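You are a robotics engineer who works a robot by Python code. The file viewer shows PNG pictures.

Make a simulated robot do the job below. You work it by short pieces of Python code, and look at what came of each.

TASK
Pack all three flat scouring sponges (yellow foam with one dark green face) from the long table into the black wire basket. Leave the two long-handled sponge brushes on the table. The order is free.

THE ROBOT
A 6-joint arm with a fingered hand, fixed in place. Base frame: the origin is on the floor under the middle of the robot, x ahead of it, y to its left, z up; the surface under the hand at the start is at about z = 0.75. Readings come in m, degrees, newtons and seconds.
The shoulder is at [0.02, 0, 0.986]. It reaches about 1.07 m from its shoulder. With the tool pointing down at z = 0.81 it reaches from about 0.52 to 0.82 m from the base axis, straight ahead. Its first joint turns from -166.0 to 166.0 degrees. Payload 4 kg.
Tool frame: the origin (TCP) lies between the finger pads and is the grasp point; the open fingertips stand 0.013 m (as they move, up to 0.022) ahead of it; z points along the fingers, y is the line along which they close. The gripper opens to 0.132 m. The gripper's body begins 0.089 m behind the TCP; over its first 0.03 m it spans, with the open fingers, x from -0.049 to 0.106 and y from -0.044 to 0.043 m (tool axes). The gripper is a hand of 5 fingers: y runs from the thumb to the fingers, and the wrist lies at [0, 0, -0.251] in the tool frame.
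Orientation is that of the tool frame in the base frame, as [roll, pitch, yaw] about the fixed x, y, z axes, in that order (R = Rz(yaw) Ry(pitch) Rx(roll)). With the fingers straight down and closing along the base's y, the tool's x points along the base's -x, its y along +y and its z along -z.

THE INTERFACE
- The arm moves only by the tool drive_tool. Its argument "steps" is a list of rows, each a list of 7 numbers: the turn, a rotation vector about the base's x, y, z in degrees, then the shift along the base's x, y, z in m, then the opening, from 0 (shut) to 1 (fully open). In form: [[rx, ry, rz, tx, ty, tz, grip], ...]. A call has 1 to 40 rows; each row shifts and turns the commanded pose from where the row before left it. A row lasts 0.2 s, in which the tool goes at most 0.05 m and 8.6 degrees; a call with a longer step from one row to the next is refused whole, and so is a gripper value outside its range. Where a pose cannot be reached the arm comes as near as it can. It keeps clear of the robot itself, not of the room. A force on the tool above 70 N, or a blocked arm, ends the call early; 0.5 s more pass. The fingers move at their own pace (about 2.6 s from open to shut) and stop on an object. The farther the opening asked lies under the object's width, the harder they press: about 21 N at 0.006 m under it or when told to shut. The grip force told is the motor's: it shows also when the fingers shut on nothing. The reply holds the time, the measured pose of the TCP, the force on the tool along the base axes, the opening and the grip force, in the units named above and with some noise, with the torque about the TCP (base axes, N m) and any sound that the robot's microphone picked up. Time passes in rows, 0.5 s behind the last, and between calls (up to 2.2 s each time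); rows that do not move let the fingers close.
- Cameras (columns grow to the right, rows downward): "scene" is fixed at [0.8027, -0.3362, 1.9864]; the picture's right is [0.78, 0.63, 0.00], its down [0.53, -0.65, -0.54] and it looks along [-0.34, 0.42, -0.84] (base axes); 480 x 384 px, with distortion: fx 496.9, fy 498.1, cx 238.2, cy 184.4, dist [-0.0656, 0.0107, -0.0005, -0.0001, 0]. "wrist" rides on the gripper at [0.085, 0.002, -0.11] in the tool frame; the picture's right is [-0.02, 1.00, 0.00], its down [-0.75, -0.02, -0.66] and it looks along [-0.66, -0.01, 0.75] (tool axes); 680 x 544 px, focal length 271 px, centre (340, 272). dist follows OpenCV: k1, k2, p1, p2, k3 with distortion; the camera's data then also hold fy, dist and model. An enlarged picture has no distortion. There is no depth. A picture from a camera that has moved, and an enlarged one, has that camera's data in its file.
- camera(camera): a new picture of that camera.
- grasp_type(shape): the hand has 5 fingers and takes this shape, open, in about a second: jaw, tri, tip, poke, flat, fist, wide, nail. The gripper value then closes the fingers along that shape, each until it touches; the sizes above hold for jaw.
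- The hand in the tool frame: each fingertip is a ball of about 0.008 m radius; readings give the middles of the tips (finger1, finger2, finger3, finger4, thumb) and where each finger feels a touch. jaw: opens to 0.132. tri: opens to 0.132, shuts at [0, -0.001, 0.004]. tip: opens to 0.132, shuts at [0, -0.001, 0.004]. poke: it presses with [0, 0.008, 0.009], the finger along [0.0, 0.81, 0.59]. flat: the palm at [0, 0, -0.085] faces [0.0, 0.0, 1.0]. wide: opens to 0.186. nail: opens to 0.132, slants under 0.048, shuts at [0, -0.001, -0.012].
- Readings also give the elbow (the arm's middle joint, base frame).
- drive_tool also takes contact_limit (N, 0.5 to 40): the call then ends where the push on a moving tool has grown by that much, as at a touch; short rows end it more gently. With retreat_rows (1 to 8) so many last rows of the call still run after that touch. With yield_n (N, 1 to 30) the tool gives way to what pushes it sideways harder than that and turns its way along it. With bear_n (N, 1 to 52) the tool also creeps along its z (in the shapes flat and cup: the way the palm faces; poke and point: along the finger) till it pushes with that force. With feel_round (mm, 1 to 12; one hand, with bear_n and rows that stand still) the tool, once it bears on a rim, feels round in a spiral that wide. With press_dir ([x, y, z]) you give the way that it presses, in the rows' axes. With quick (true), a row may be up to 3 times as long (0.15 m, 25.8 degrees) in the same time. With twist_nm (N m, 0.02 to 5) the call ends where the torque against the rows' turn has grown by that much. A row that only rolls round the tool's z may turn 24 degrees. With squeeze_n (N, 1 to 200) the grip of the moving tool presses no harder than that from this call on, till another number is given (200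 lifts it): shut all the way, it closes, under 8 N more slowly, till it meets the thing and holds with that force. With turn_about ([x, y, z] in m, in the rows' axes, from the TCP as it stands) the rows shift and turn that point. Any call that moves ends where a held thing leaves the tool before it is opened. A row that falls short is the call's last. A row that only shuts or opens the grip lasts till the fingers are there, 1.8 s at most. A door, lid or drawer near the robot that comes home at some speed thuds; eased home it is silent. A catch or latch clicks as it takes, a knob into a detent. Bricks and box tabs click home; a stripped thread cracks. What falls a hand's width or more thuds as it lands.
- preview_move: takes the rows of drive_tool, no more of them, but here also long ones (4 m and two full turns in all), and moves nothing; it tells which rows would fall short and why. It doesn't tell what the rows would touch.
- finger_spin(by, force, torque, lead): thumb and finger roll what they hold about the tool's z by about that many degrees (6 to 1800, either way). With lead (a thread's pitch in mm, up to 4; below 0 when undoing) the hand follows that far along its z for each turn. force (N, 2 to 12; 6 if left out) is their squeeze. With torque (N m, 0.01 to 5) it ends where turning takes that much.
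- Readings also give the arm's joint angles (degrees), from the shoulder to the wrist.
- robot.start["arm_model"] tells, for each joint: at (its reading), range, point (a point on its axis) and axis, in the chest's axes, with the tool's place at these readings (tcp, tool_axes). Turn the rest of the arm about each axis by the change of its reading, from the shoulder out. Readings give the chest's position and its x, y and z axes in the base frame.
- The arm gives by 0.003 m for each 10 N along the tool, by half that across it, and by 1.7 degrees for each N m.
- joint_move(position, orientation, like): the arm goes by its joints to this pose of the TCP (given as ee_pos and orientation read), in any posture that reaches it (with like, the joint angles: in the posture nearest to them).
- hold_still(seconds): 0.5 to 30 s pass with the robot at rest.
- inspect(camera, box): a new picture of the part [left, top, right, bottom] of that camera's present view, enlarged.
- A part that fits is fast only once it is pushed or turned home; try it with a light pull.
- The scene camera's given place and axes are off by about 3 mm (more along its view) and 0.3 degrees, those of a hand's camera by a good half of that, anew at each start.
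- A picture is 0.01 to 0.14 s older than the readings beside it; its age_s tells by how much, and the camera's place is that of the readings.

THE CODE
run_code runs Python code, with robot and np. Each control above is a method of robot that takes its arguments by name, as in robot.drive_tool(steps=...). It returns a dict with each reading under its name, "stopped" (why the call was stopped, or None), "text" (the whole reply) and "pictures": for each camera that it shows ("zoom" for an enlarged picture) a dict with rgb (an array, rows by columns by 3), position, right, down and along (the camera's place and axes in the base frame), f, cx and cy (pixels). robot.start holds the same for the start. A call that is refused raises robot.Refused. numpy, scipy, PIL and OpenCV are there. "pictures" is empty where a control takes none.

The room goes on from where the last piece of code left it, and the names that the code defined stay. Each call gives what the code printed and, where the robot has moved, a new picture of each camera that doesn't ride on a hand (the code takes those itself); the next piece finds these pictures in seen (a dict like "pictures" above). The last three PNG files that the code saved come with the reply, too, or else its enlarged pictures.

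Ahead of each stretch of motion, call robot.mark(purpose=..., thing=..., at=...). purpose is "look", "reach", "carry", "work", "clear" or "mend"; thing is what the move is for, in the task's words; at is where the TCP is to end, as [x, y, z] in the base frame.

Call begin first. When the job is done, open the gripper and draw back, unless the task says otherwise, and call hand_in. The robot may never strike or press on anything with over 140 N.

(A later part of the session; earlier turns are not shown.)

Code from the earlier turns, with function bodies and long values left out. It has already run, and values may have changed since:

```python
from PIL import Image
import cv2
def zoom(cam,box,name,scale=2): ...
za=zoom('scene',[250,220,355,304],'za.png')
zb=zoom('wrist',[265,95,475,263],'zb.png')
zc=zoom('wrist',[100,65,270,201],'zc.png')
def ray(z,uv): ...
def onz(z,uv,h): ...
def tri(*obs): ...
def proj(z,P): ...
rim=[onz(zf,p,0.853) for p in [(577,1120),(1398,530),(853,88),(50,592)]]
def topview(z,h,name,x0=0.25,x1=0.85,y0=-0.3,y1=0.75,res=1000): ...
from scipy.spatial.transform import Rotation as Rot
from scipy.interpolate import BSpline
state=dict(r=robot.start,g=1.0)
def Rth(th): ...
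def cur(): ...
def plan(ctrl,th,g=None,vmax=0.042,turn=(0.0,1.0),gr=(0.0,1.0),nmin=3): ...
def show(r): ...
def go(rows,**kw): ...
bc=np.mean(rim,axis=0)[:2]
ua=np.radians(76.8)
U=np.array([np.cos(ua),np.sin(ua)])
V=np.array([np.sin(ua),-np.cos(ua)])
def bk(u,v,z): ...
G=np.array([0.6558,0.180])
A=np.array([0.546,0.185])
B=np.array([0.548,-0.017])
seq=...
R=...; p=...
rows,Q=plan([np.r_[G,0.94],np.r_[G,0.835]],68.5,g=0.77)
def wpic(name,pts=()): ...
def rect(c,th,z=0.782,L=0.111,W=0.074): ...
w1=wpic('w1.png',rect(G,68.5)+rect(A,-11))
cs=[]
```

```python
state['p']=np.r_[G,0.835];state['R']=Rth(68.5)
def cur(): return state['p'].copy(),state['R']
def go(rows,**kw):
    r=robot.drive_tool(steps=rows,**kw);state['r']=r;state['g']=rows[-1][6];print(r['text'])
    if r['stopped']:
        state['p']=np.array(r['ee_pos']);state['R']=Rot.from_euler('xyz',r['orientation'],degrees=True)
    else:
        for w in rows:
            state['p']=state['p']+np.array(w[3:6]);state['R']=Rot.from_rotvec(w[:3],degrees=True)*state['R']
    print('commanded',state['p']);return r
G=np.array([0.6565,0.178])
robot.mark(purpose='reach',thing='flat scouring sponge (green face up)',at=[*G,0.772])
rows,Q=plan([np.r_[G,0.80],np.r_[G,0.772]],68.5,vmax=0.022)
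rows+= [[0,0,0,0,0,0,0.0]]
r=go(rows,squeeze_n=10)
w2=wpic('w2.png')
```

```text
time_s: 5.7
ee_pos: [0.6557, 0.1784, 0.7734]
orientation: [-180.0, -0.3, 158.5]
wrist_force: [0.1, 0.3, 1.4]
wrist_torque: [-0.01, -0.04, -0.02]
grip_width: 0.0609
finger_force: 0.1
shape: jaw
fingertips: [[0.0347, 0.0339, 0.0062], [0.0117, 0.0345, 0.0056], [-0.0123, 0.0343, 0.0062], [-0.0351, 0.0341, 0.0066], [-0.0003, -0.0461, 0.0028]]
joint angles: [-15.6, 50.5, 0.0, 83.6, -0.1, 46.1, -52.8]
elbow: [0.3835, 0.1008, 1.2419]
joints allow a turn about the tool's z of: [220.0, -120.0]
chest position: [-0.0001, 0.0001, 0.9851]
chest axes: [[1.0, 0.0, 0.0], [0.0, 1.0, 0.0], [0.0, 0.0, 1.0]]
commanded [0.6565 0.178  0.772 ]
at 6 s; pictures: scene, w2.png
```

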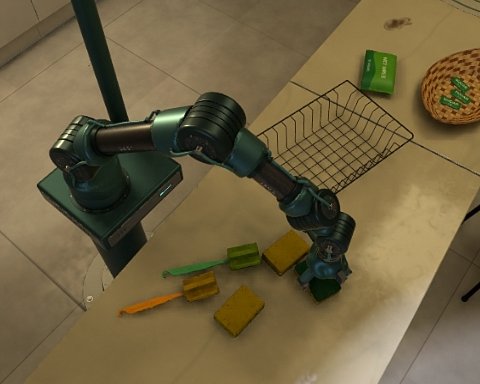

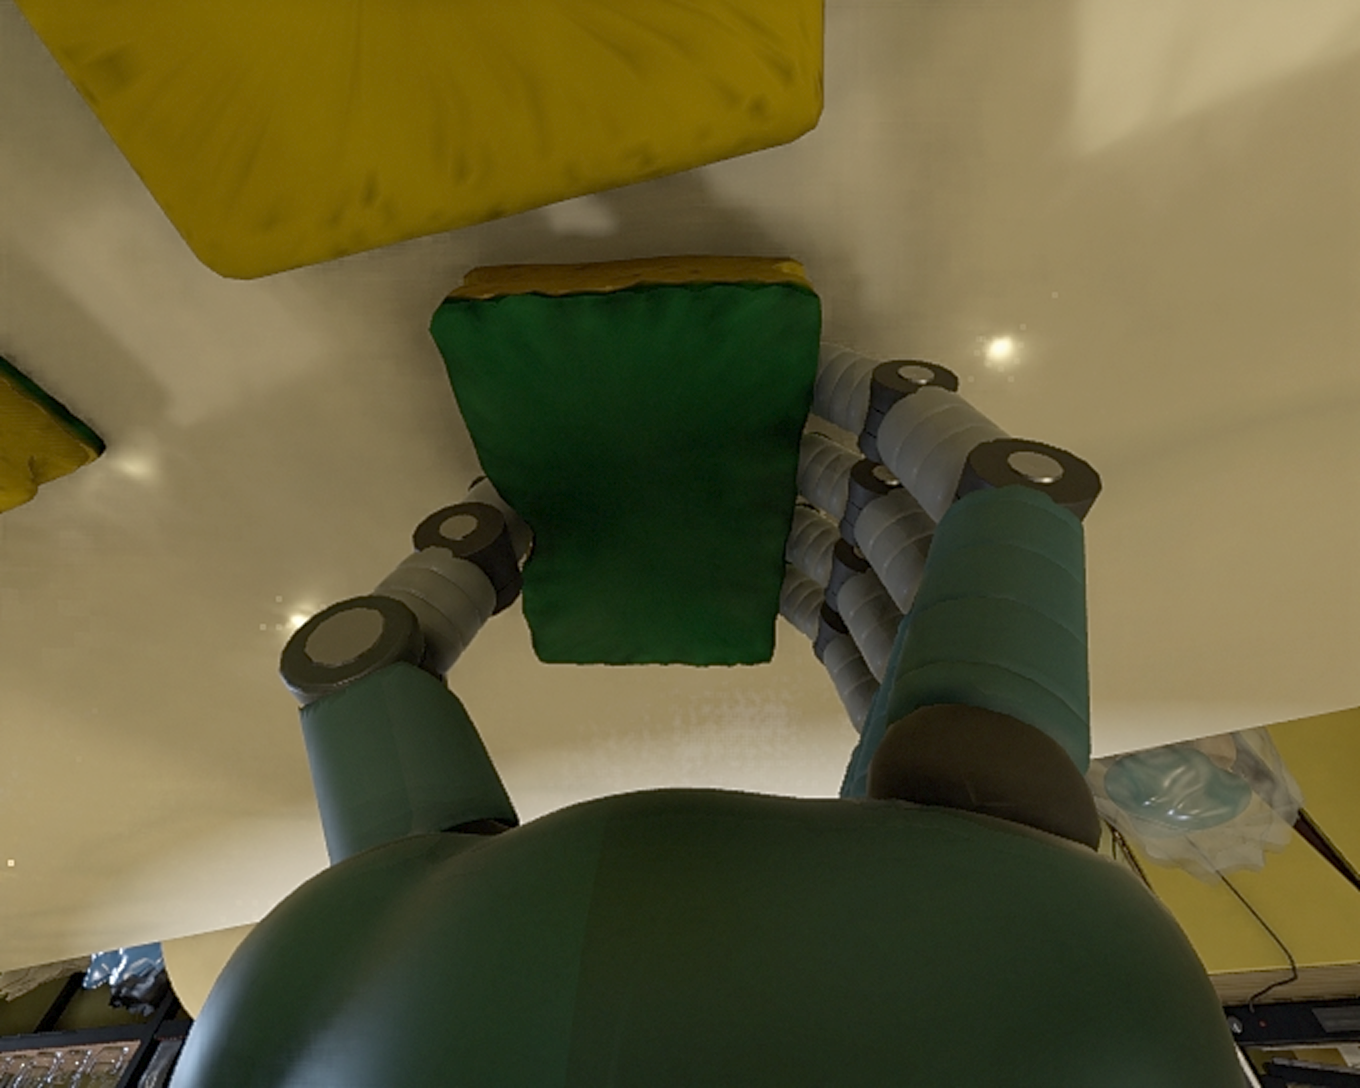

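```python
r=robot.camera(camera='wrist');print(r['text']);print([k for k in r])
w3=wpic('w3.png')
```

```text
taken
['stopped', 'text', 'taken', 'pictures']
at 6 s; pictures: w3.png
```

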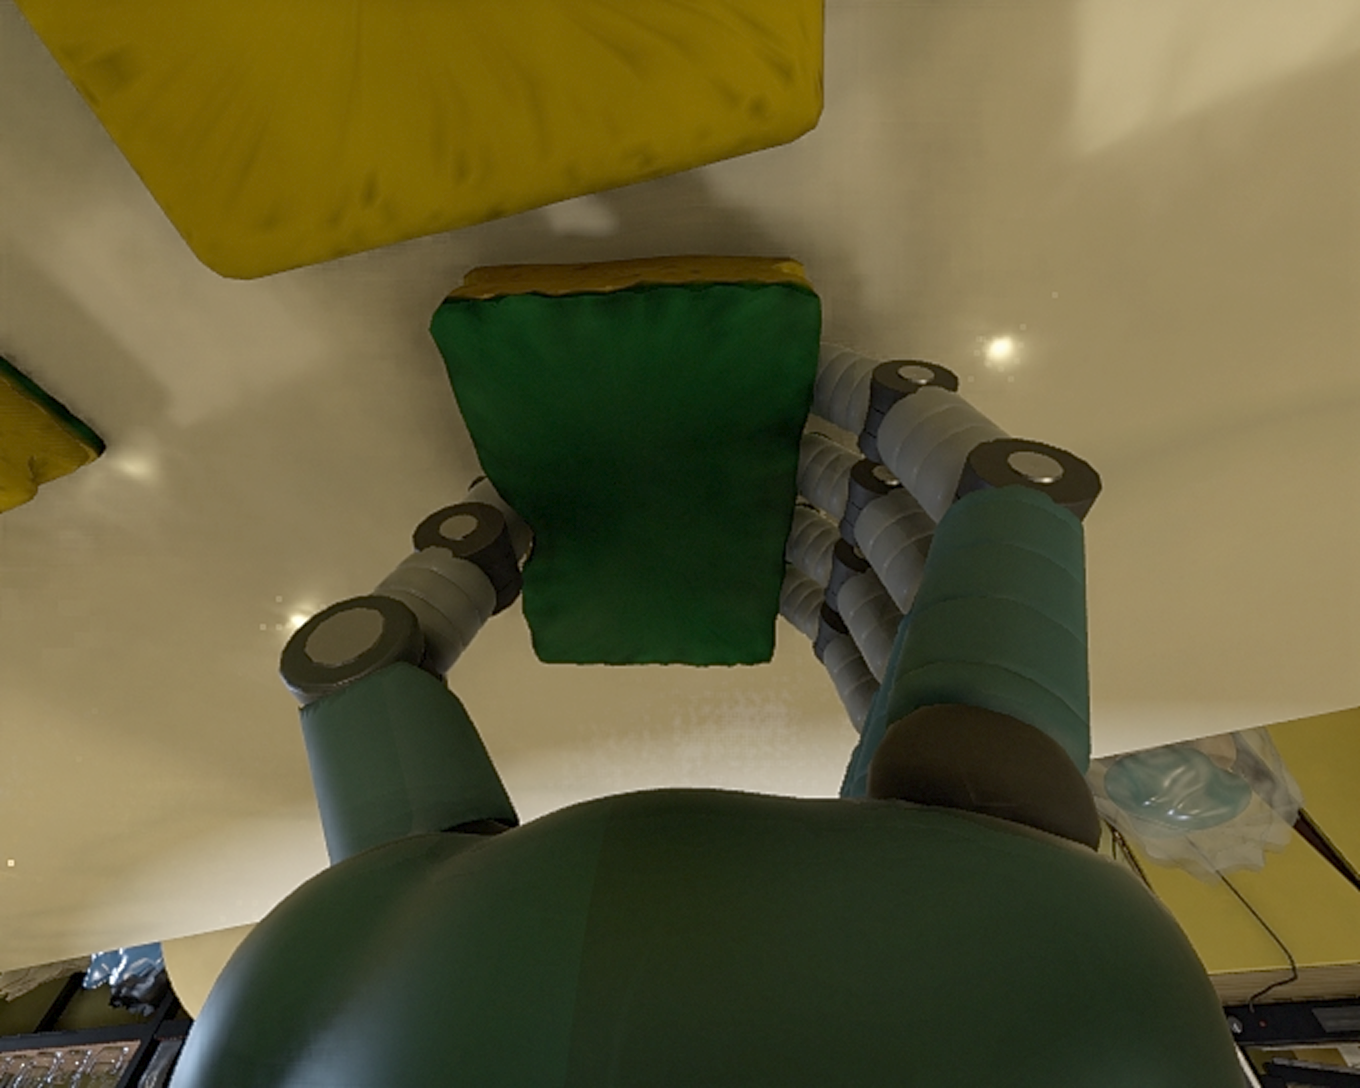

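```python
PG=bk(0.09,0.0,0.78)
robot.mark(purpose='carry',thing='flat scouring sponge (green face up)',at=list(PG))
rows,Q=plan([np.r_[G+[0.002,0],0.82],np.r_[G+[-0.008,0.02],0.875]],69.5,vmax=0.03)
r=go(rows)
w4=wpic('w4.png')
```

```text
time_s: 7.2
ee_pos: [0.6484, 0.1978, 0.8762]
orientation: [179.9, -0.1, 159.6]
wrist_force: [-1.1, 1.2, -0.3]
wrist_torque: [0.0, 0.04, -0.01]
grip_width: 0.0461
finger_force: 0.1
shape: jaw
fingertips: [[0.035, 0.0168, 0.0064], [0.0118, 0.0177, 0.006], [-0.012, 0.0171, 0.0056], [-0.035, 0.0168, 0.0051], [-0.0005, -0.0527, 0.003]]
joint angles: [-17.4, 42.9, 0.0, 80.7, 0.0, 56.5, -52.1]
elbow: [0.3445, 0.1015, 1.2918]
joints allow a turn about the tool's z of: [220.0, -120.0]
chest position: [-0.0001, 0.0001, 0.9851]
chest axes: [[1.0, 0.0, 0.0], [0.0, 1.0, 0.0], [0.0, 0.0, 1.0]]
commanded [0.6485 0.198  0.875 ]
at 8 s; pictures: scene, w4.png
```

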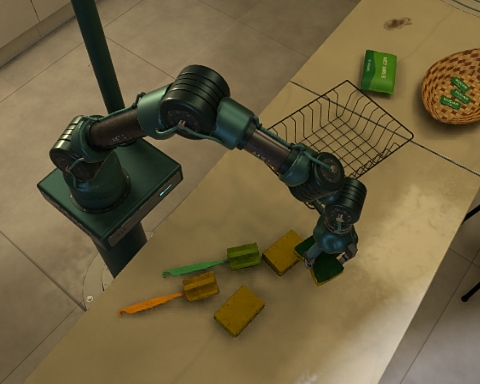

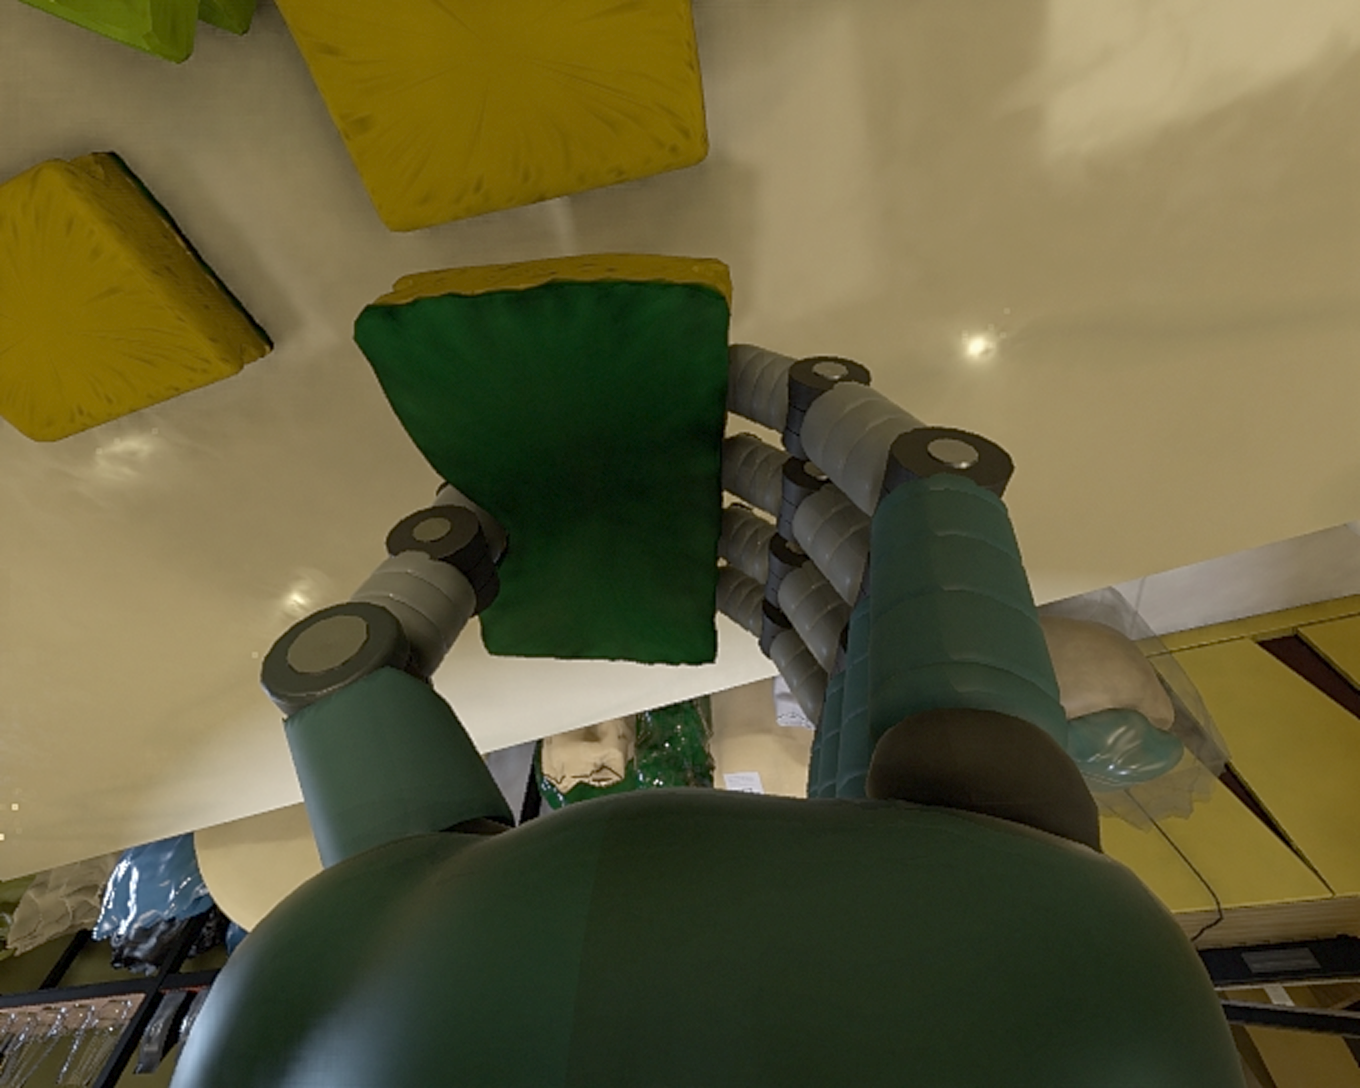

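```python
PG=bk(0.086,0.0,0.780)
robot.mark(purpose='carry',thing='flat scouring sponge (green face up)',at=list(PG))
rows,Q=plan([np.r_[0.632,0.24,0.95],bk(0.086,0,0.96),bk(0.086,0,0.84),PG],76.8,g=0.33,vmax=0.04,turn=(0,0.7),gr=(0.72,0.97))
print(len(rows));
for q in Q: d=q[:2]-bc; print(np.round([d@U,d@V,q[2]],3),end=' ')
r=go(rows)
w5=wpic('w5.png')
zh=zoom('scene',[240,70,420,214],'zh.png',scale=2)
```

```text
19
[-0.272  0.26   0.875] [-0.269  0.258  0.88 ] [-0.259  0.251  0.894] [-0.241  0.238  0.912] [-0.215  0.219  0.928] [-0.185  0.197  0.939] [-0.154  0.175  0.947] [-0.123  0.152  0.952] [-0.091  0.129  0.954] [-0.06   0.106  0.955] [-0.028  0.083  0.955] [0.003 0.06  0.953] [0.034 0.038 0.947] [0.064 0.016 0.935] [0.085 0.001 0.908] [0.086 0.    0.869] [ 0.086 -0.     0.834] [0.086 0.    0.805] [0.086 0.    0.786] [0.086 0.    0.78 ] time_s: 12.1
ee_pos: [0.4757, 0.6058, 0.7809]
orientation: [-179.8, 0.0, 166.9]
wrist_force: [0.1, -0.3, -0.1]
wrist_torque: [0.0, 0.02, 0.03]
grip_width: 0.0452
finger_force: 9.2
shape: jaw
fingertips: [[0.0354, 0.028, 0.0054], [0.0124, 0.0293, 0.0049], [-0.0116, 0.0278, 0.0051], [-0.0348, 0.0278, 0.0053], [0.0001, -0.0354, 0.0038]]
joint angles: [-53.1, 62.6, 0.0, 54.5, 0.2, 63.1, -24.0]
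elbow: [0.2732, 0.3353, 1.1609]
joints allow a turn about the tool's z of: [190.0, -140.0]
chest position: [-0.0001, 0.0001, 0.9851]
chest axes: [[1.0, 0.0, 0.0], [0.0, 1.0, 0.0], [0.0, 0.0, 1.0]]
commanded [0.4775 0.6058 0.78  ]
zh.png (384, 480, 3) 1309.0 -4.8 304.7
at 12 s; pictures: scene, w5.png, zh.png
```

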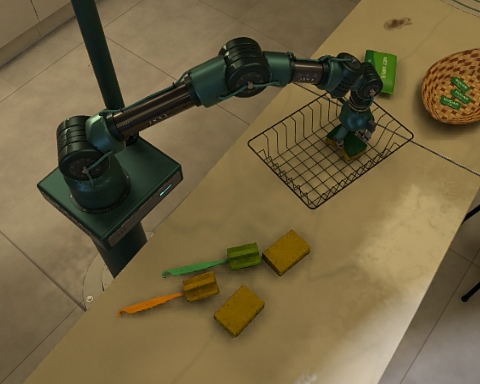

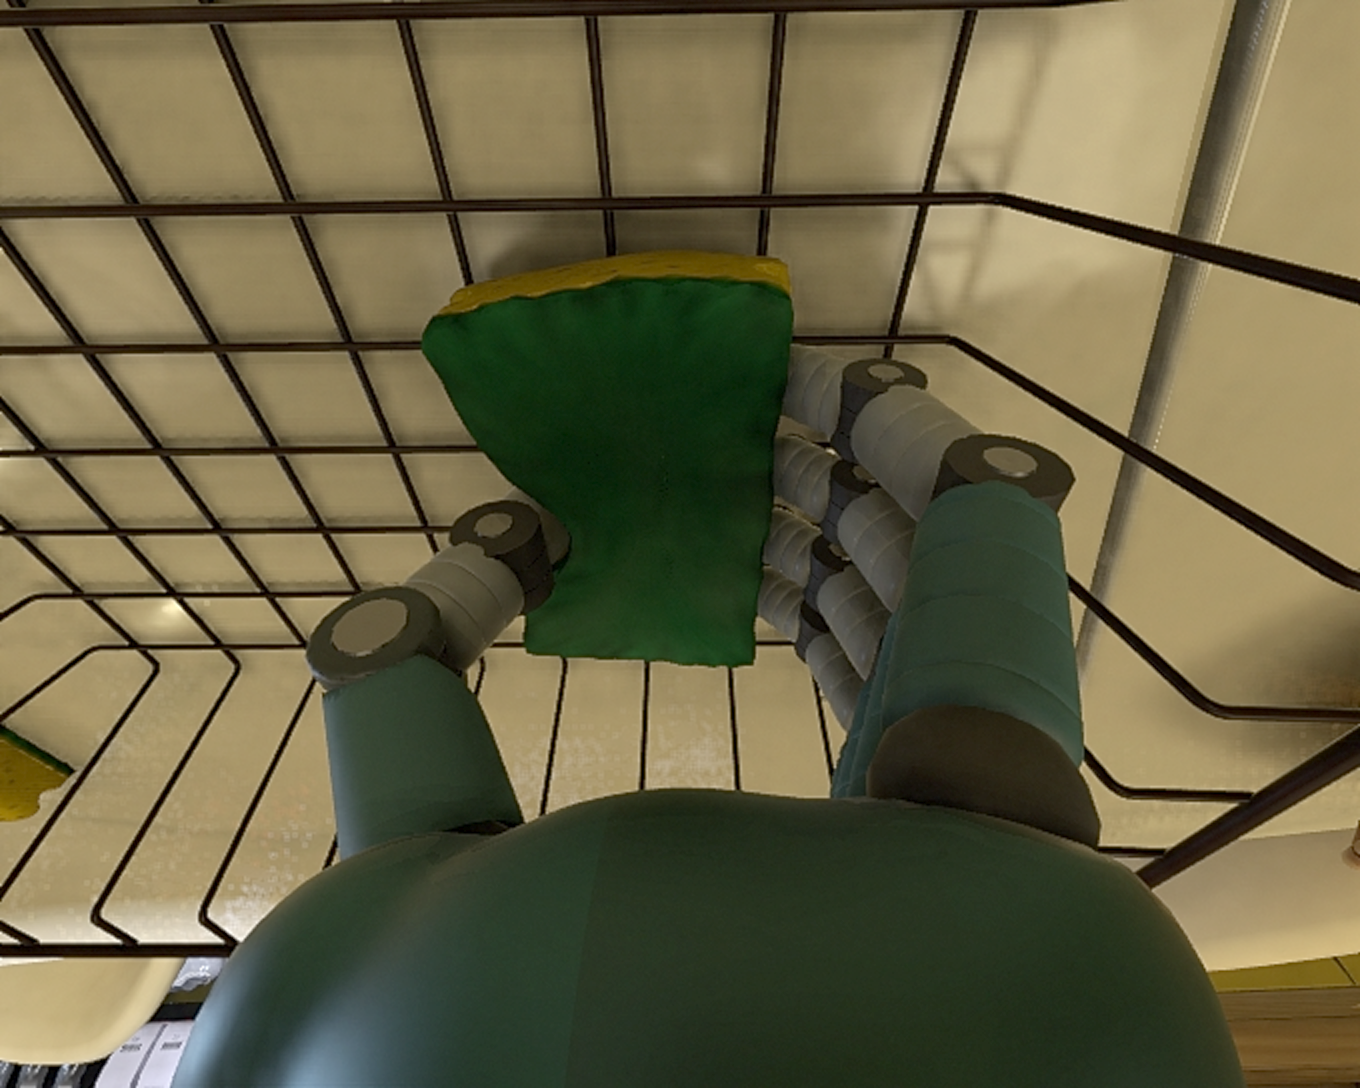

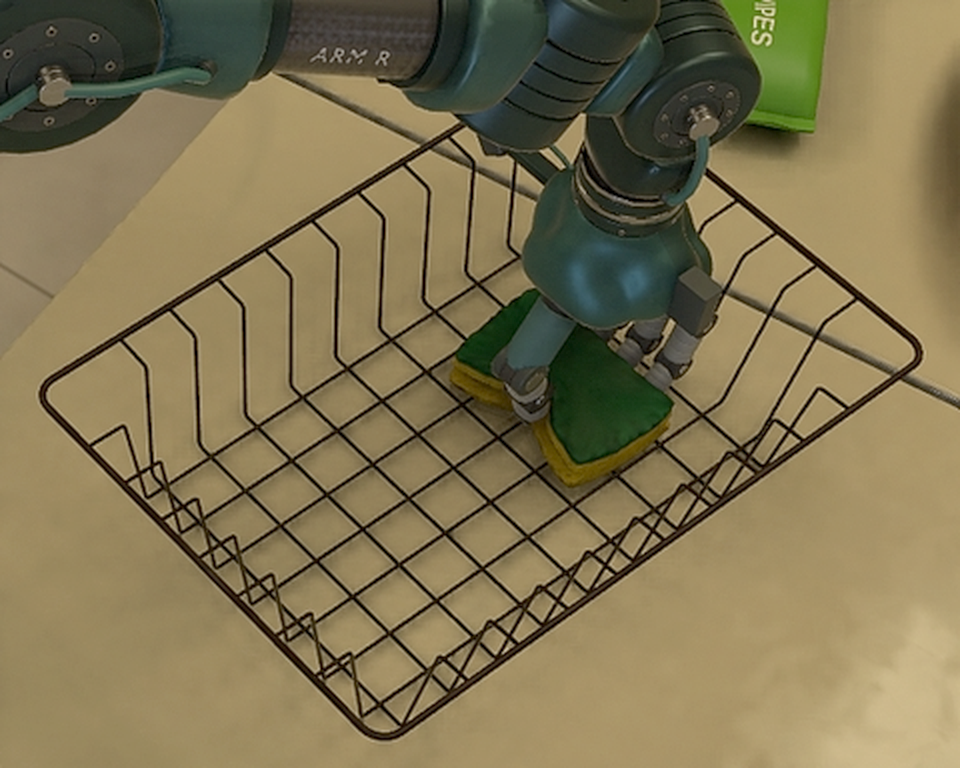

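```python
A=np.array([0.5465,0.183])
robot.mark(purpose='clear',thing='flat scouring sponge (green face up)',at=list(bk(0.086,0,0.80)))
r=go([[0,0,0,0,0,0,0.77]])
robot.mark(purpose='reach',thing='flat scouring sponge (yellow face up, next to the basket)',at=[*A,0.772])
rows,Q=plan([bk(0.086,0,0.85),bk(0.086,0,0.945),np.r_[A,0.95],np.r_[A,0.835]],-11,vmax=0.042,turn=(0.15,0.9))
print(len(rows));
for q in Q: d=q[:2]-bc; print(np.round([d@U,d@V,q[2]],3),end=' ')
r=go(rows)
w6=wpic('w6.png',rect(A,-11))
zh=zoom('scene',[240,70,420,214],'zh.png',scale=2)
```

```text
time_s: 13.4
ee_pos: [0.4757, 0.6058, 0.7812]
orientation: [-179.8, 0.0, 166.9]
wrist_force: [-1.0, -0.5, -0.4]
mean force: [-0.02, 0.27, 0.07]
wrist_torque: [-0.01, -0.01, -0.02]
grip_width: 0.1014
finger_force: 0.0
shape: jaw
fingertips: [[0.0357, 0.0587, 0.0058], [0.0114, 0.0596, 0.0046], [-0.0113, 0.0584, 0.0051], [-0.0351, 0.0586, 0.0054], [-0.0003, -0.0604, 0.0034]]
joint angles: [-53.1, 62.6, 0.0, 54.5, 0.2, 63.1, -24.0]
elbow: [0.2728, 0.3389, 1.1604]
joints allow a turn about the tool's z of: [190.0, -140.0]
chest position: [-0.0001, 0.0001, 0.9851]
chest axes: [[1.0, 0.0, 0.0], [0.0, 1.0, 0.0], [0.0, 0.0, 1.0]]
commanded [0.4775 0.6058 0.78  ]
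22
[0.086 0.    0.78 ] [ 0.086 -0.     0.785] [0.086 0.    0.799] [ 0.086 -0.     0.822] [ 0.086 -0.     0.851] [ 0.086 -0.     0.884] [0.078 0.003 0.915] [0.049 0.015 0.93 ] [0.018 0.028 0.938] [-0.013  0.041  0.942] [-0.045  0.054  0.945] [-0.076  0.067  0.947] [-0.108  0.08   0.947] [-0.14   0.093  0.947] [-0.172  0.107  0.945] [-0.203  0.12   0.941] [-0.234  0.132  0.932] [-0.263  0.144  0.919] [-0.287  0.154  0.899] [-0.302  0.161  0.876] [-0.308  0.163  0.854] [-0.31   0.164  0.84 ] [-0.31   0.164  0.835] time_s: 18.2
ee_pos: [0.546, 0.1823, 0.8347]
orientation: [179.8, 0.1, 79.2]
wrist_force: [-0.5, 1.0, 0.6]
wrist_torque: [0.0, 0.0, -0.01]
grip_width: 0.1021
finger_force: 0.1
shape: jaw
fingertips: [[0.0357, 0.0587, 0.0058], [0.0114, 0.0596, 0.0046], [-0.0113, 0.0584, 0.0051], [-0.0351, 0.0586, 0.0054], [0.0001, -0.0618, 0.0031]]
joint angles: [-19.2, 35.1, 0.0, 104.7, 0.1, 40.0, 30.0]
elbow: [0.2967, 0.0965, 1.3324]
joints allow a turn about the tool's z of: [140.0, -200.0]
chest position: [-0.0001, 0.0001, 0.9851]
chest axes: [[1.0, 0.0, 0.0], [0.0, 1.0, 0.0], [0.0, 0.0, 1.0]]
commanded [0.5465 0.183  0.835 ]
zh.png (384, 480, 3) 1309.0 -4.8 304.7
at 18 s; pictures: scene, w6.png, zh.png
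```

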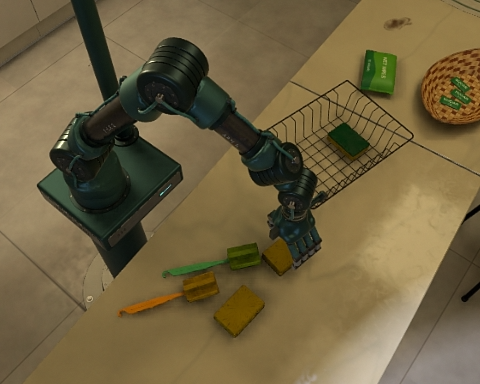

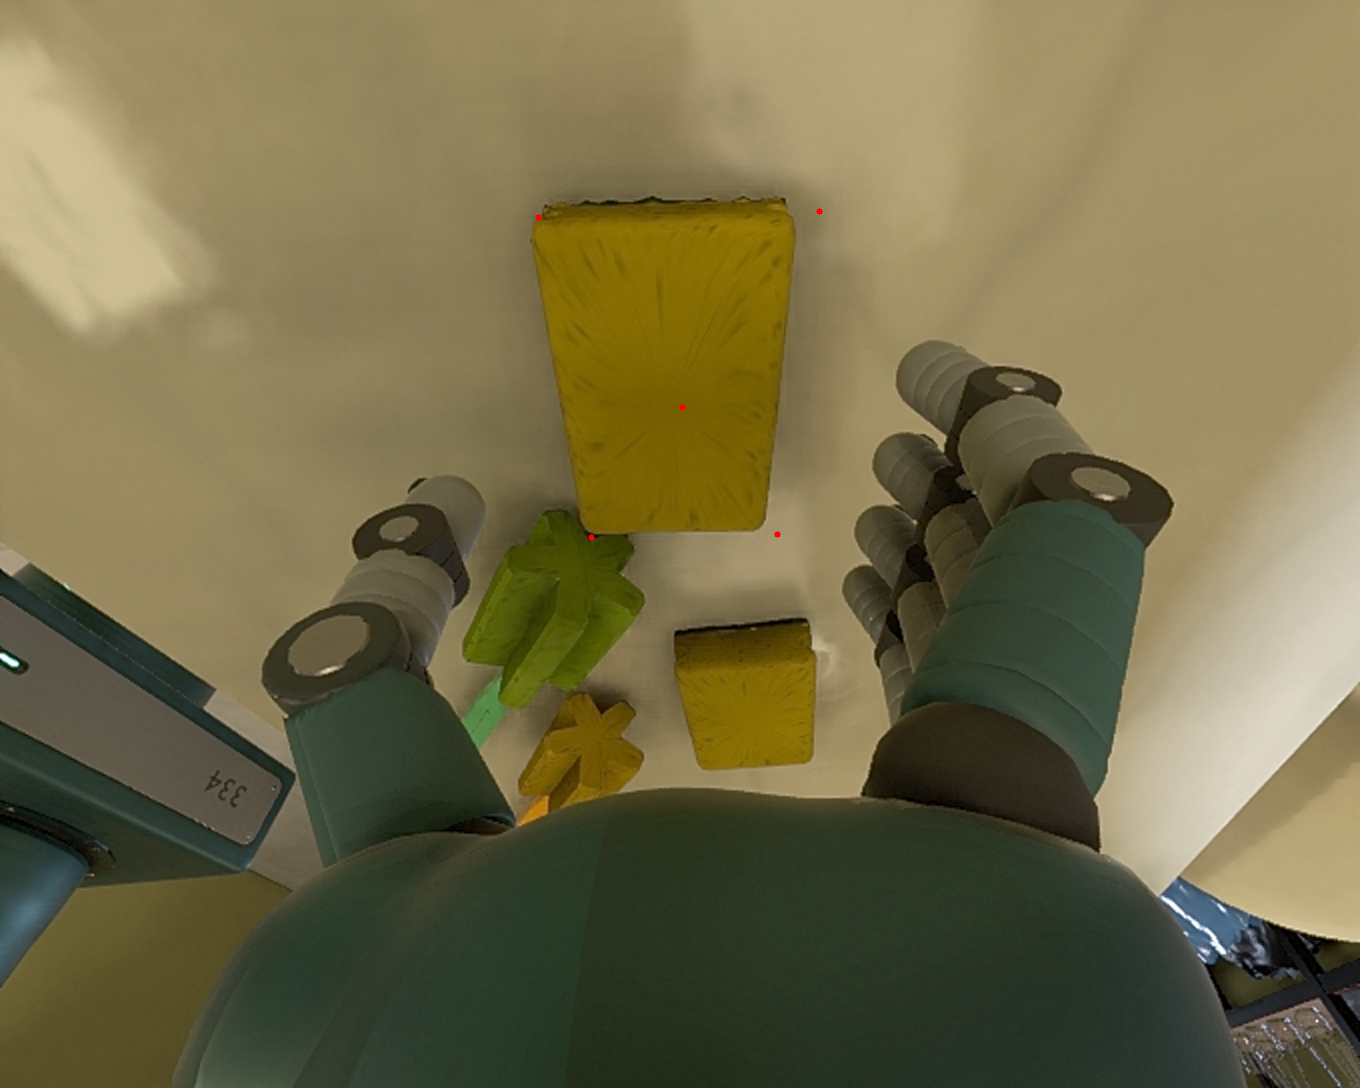

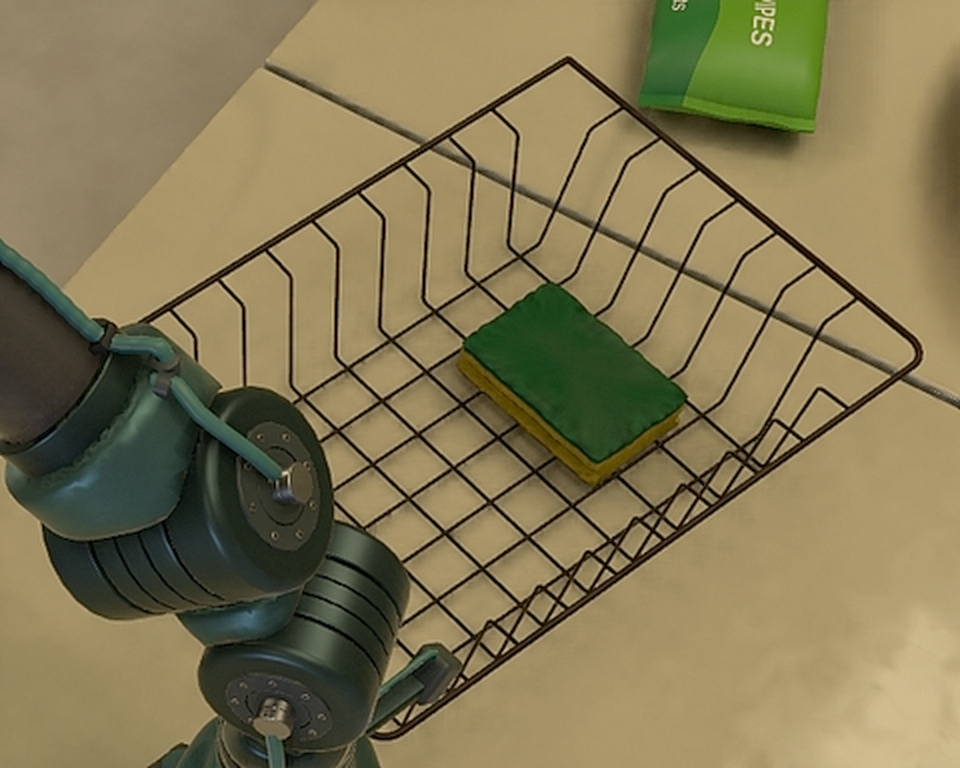

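```python
cs=np.array([onz(w6,c,0.781) for c in [(531,222),(797,216),(765,530),(583,533)]]);print(cs,cs.mean(0))
print([np.round([(onz(zh,c,0.787)[:2]-bc)@U,(onz(zh,c,0.787)[:2]-bc)@V],3) for c in [(461,343),(551,281),(689,400),(595,461)]])
A=np.array([0.5445,0.183])
robot.mark(purpose='reach',thing='flat scouring sponge (yellow face up, next to the basket)',at=[*A,0.772])
rows,Q=plan([np.r_[A,0.80],np.r_[A,0.772]],-11,vmax=0.022)
rows+= [[0,0,0,0,0,0,0.41]]
r=go(rows)
w7=wpic('w7.png')
```

```text
[[0.5182 0.2437 0.781 ]
 [0.5879 0.2302 0.781 ]
 [0.5679 0.1235 0.781 ]
 [0.4966 0.1373 0.781 ]] [0.5426 0.1837 0.781 ]
[array([ 0.048, -0.055]), array([ 0.123, -0.057]), array([0.123, 0.056]), array([0.049, 0.053])]
time_s: 20.9
ee_pos: [0.5442, 0.183, 0.7731]
orientation: [179.8, 0.1, 79.2]
wrist_force: [0.1, 0.7, -0.2]
wrist_torque: [-0.02, 0.0, 0.01]
grip_width: 0.0596
finger_force: 9.7
shape: jaw
fingertips: [[0.0351, 0.0355, 0.0049], [0.0111, 0.035, 0.0049], [-0.0124, 0.0344, 0.0052], [-0.0342, 0.0351, 0.0051], [0.0004, -0.044, 0.0022]]
joint angles: [-19.3, 40.8, 0.0, 106.7, 0.1, 32.3, 30.0]
elbow: [0.3284, 0.1085, 1.3017]
joints allow a turn about the tool's z of: [140.0, -200.0]
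chest position: [-0.0001, 0.0001, 0.9851]
chest axes: [[1.0, 0.0, 0.0], [0.0, 1.0, 0.0], [0.0, 0.0, 1.0]]
commanded [0.5445 0.183  0.772 ]
at 21 s; pictures: scene, w7.png
```

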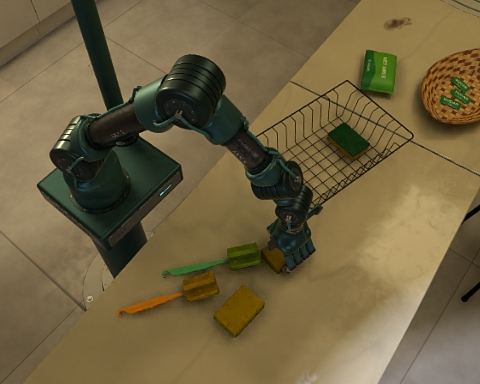

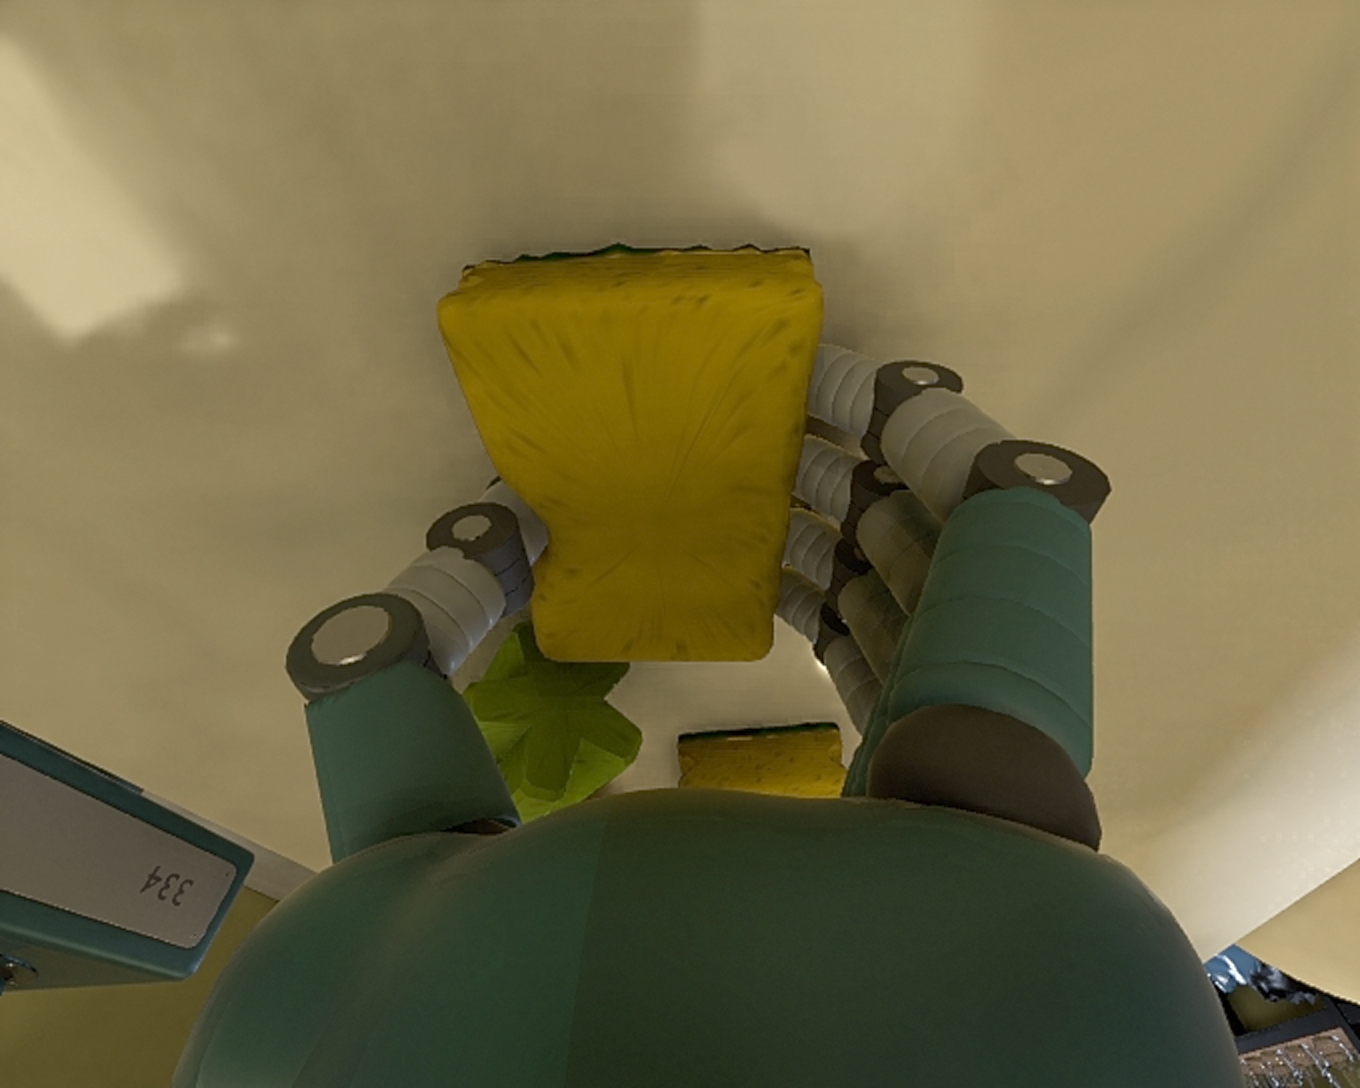

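```python
PA=bk(-0.086,0.0,0.780)
robot.mark(purpose='carry',thing='flat scouring sponge (yellow face up, next to the basket)',at=list(PA))
rows,Q=plan([np.r_[A+[0.002,0.002],0.85],np.r_[A,0.95],bk(-0.086,0,0.95),bk(-0.086,0,0.85),PA],76.8,vmax=0.04,turn=(0.12,0.85))
print(len(rows));
for q in Q: d=q[:2]-bc; print(np.round([d@U,d@V,q[2]],3),end=' ')
r=go(rows)
w8=wpic('w8.png')
zh=zoom('scene',[240,70,420,214],'zh.png',scale=2)
```

```text
23
[-0.31   0.162  0.772] [-0.31   0.162  0.776] [-0.31   0.162  0.788] [-0.309  0.162  0.807] [-0.309  0.163  0.832] [-0.309  0.163  0.86 ] [-0.309  0.163  0.89 ] [-0.305  0.159  0.919] [-0.285  0.144  0.936] [-0.262  0.127  0.944] [-0.238  0.11   0.948] [-0.213  0.092  0.95 ] [-0.189  0.074  0.95 ] [-0.165  0.057  0.949] [-0.14   0.039  0.945] [-0.117  0.022  0.939] [-0.095  0.007  0.925] [-0.086 -0.     0.898] [-0.086  0.     0.868] [-0.086 -0.     0.84 ] [-0.086 -0.     0.815] [-0.086 -0.     0.796] [-0.086 -0.     0.784] [-0.086 -0.     0.78 ] time_s: 26.4
ee_pos: [0.437, 0.4382, 0.7814]
orientation: [180.0, -0.1, 167.0]
wrist_force: [0.8, 0.4, 0.1]
wrist_torque: [0.0, 0.03, 0.0]
grip_width: 0.0538
finger_force: 1.9
shape: jaw
fingertips: [[0.0349, 0.0314, 0.0053], [0.0117, 0.0295, 0.0059], [-0.0123, 0.0301, 0.0044], [-0.0348, 0.0299, 0.005], [0.0, -0.0413, 0.0031]]
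joint angles: [-46.3, 44.5, 0.0, 95.9, -0.1, 39.7, -30.6]
elbow: [0.2596, 0.249, 1.2837]
joints allow a turn about the tool's z of: [200.0, -140.0]
chest position: [-0.0001, 0.0001, 0.9851]
chest axes: [[1.0, 0.0, 0.0], [0.0, 1.0, 0.0], [0.0, 0.0, 1.0]]
commanded [0.4382 0.4383 0.78  ]
zh.png (384, 480, 3) 1309.0 -4.8 304.7
at 26 s; pictures: scene, w8.png, zh.png
```

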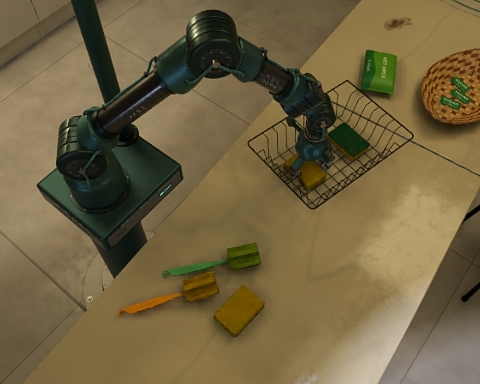

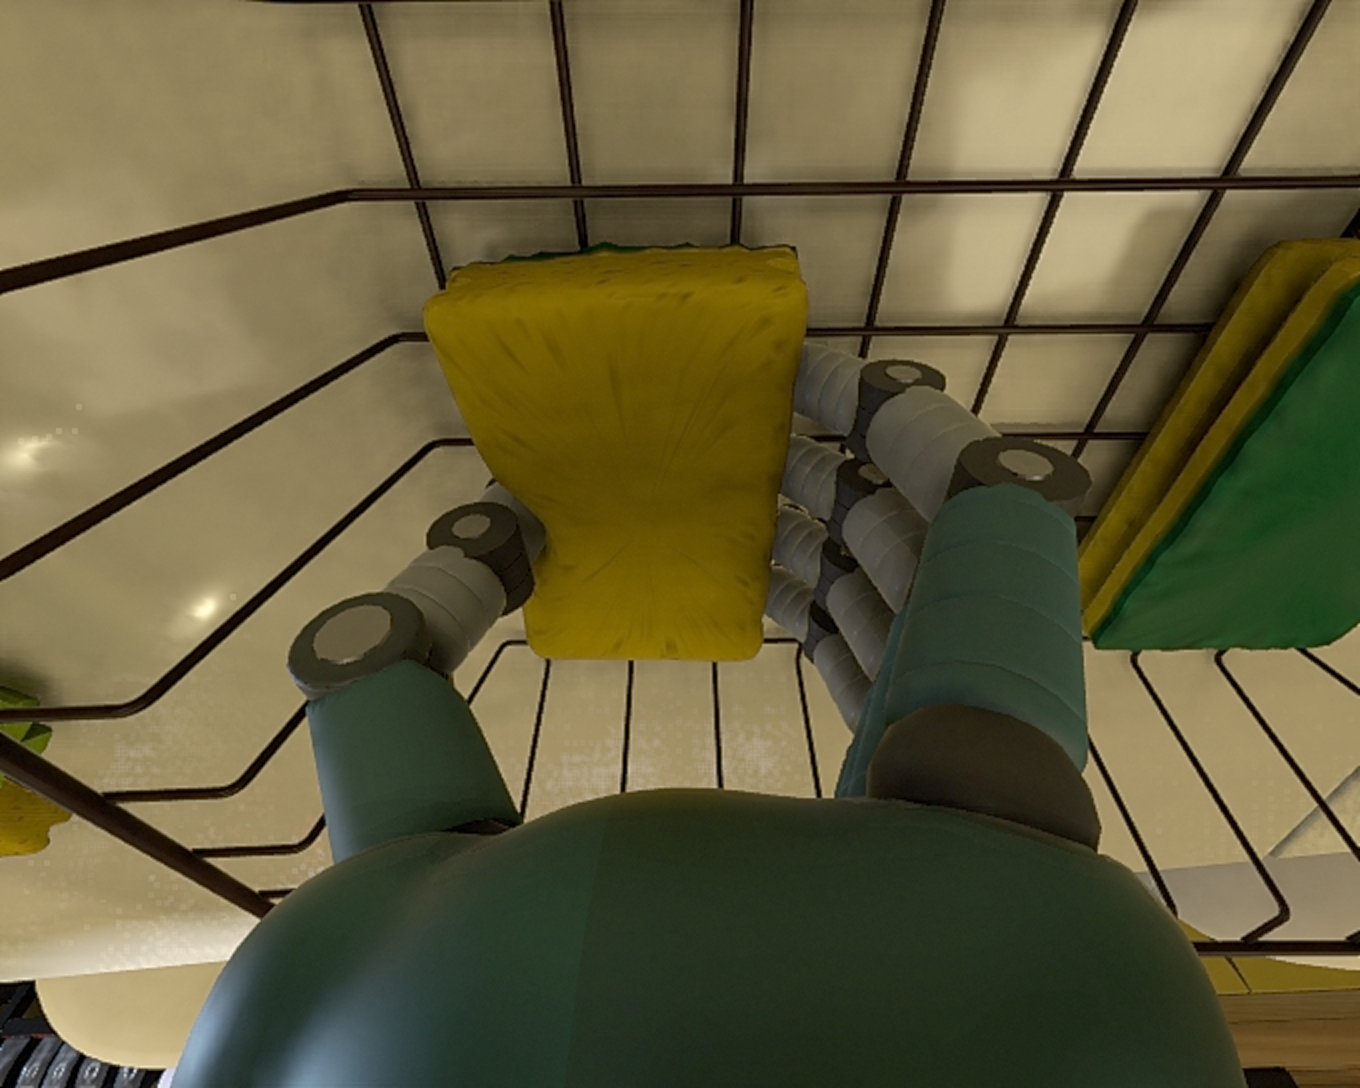

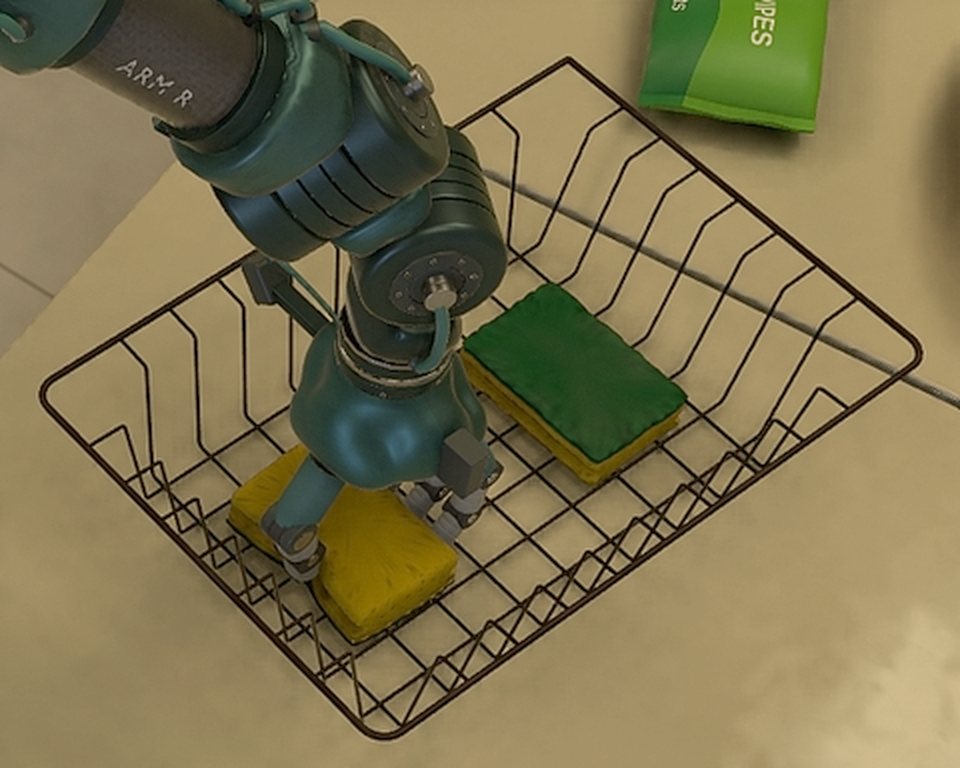

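```python
B=np.array([0.549,-0.018])
robot.mark(purpose='clear',thing='flat scouring sponge (yellow face up, next to the basket)',at=list(bk(-0.086,0,0.80)))
r=go([[0,0,0,0,0,0,0.75]])
robot.mark(purpose='reach',thing='flat scouring sponge (third, by the orange brush)',at=[*B,0.772])
rows,Q=plan([bk(-0.085,0,0.86),bk(-0.085,0,0.94),np.r_[B,0.94],np.r_[B,0.835]],86,g=1.0,vmax=0.042,turn=(0.2,0.9),gr=(0.3,0.75))
print(len(rows));
for q in Q: d=q[:2]-bc; print(np.round([d@U,d@V,q[2]],3),end=' ')
r=go(rows)
w9=wpic('w9.png',rect(B,-4))
zh=zoom('scene',[240,70,420,214],'zh.png',scale=2)
```

```text
time_s: 27.7
ee_pos: [0.437, 0.4382, 0.7817]
orientation: [180.0, -0.1, 167.0]
wrist_force: [-0.1, 0.8, 0.0]
mean force: [0.04, -0.17, -0.16]
wrist_torque: [-0.02, 0.0, -0.02]
grip_width: 0.0991
finger_force: 0.0
shape: jaw
fingertips: [[0.035, 0.0573, 0.0055], [0.0114, 0.0567, 0.0049], [-0.0118, 0.0562, 0.006], [-0.0344, 0.0581, 0.0052], [0.0, -0.0585, 0.0029]]
joint angles: [-46.3, 44.4, 0.0, 95.9, -0.1, 39.7, -30.6]
elbow: [0.2596, 0.249, 1.2837]
joints allow a turn about the tool's z of: [200.0, -140.0]
chest position: [-0.0001, 0.0001, 0.9851]
chest axes: [[1.0, 0.0, 0.0], [0.0, 1.0, 0.0], [0.0, 0.0, 1.0]]
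commanded [0.4382 0.4383 0.78  ]
19
[-0.086 -0.     0.78 ] [-0.086 -0.     0.787] [-0.086 -0.     0.807] [-0.085 -0.     0.838] [-0.085 -0.     0.876] [-0.093  0.004  0.914] [-0.128  0.022  0.928] [-0.165  0.04   0.934] [-0.202  0.059  0.937] [-0.239  0.078  0.939] [-0.277  0.097  0.94 ] [-0.314  0.116  0.94 ] [-0.351  0.134  0.938] [-0.388  0.153  0.933] [-0.425  0.172  0.925] [-0.46   0.189  0.91 ] [-0.487  0.203  0.887] [-0.501  0.21   0.861] [-0.505  0.212  0.842] [-0.505  0.212  0.835] time_s: 32.0
ee_pos: [0.5482, -0.0184, 0.8351]
orientation: [-180.0, 0.2, 176.0]
wrist_force: [0.0, 0.6, -0.1]
wrist_torque: [-0.01, -0.02, -0.01]
grip_width: 0.1318
finger_force: 0.0
shape: jaw
fingertips: [[0.0352, 0.0735, 0.0056], [0.0126, 0.0737, 0.0045], [-0.0121, 0.0743, 0.0061], [-0.035, 0.0739, 0.0052], [-0.0002, -0.0759, 0.0031]]
joint angles: [2.0, 32.7, 0.0, 109.9, -0.1, 37.2, -88.0]
elbow: [0.2991, -0.0117, 1.3432]
joints allow a turn about the tool's z of: [260.0, -80.0]
chest position: [-0.0001, 0.0001, 0.9851]
chest axes: [[1.0, 0.0, 0.0], [0.0, 1.0, 0.0], [0.0, 0.0, 1.0]]
commanded [ 0.549 -0.018  0.835]
zh.png (384, 480, 3) 1309.0 -4.8 304.7
at 32 s; pictures: scene, w9.png, zh.png
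```

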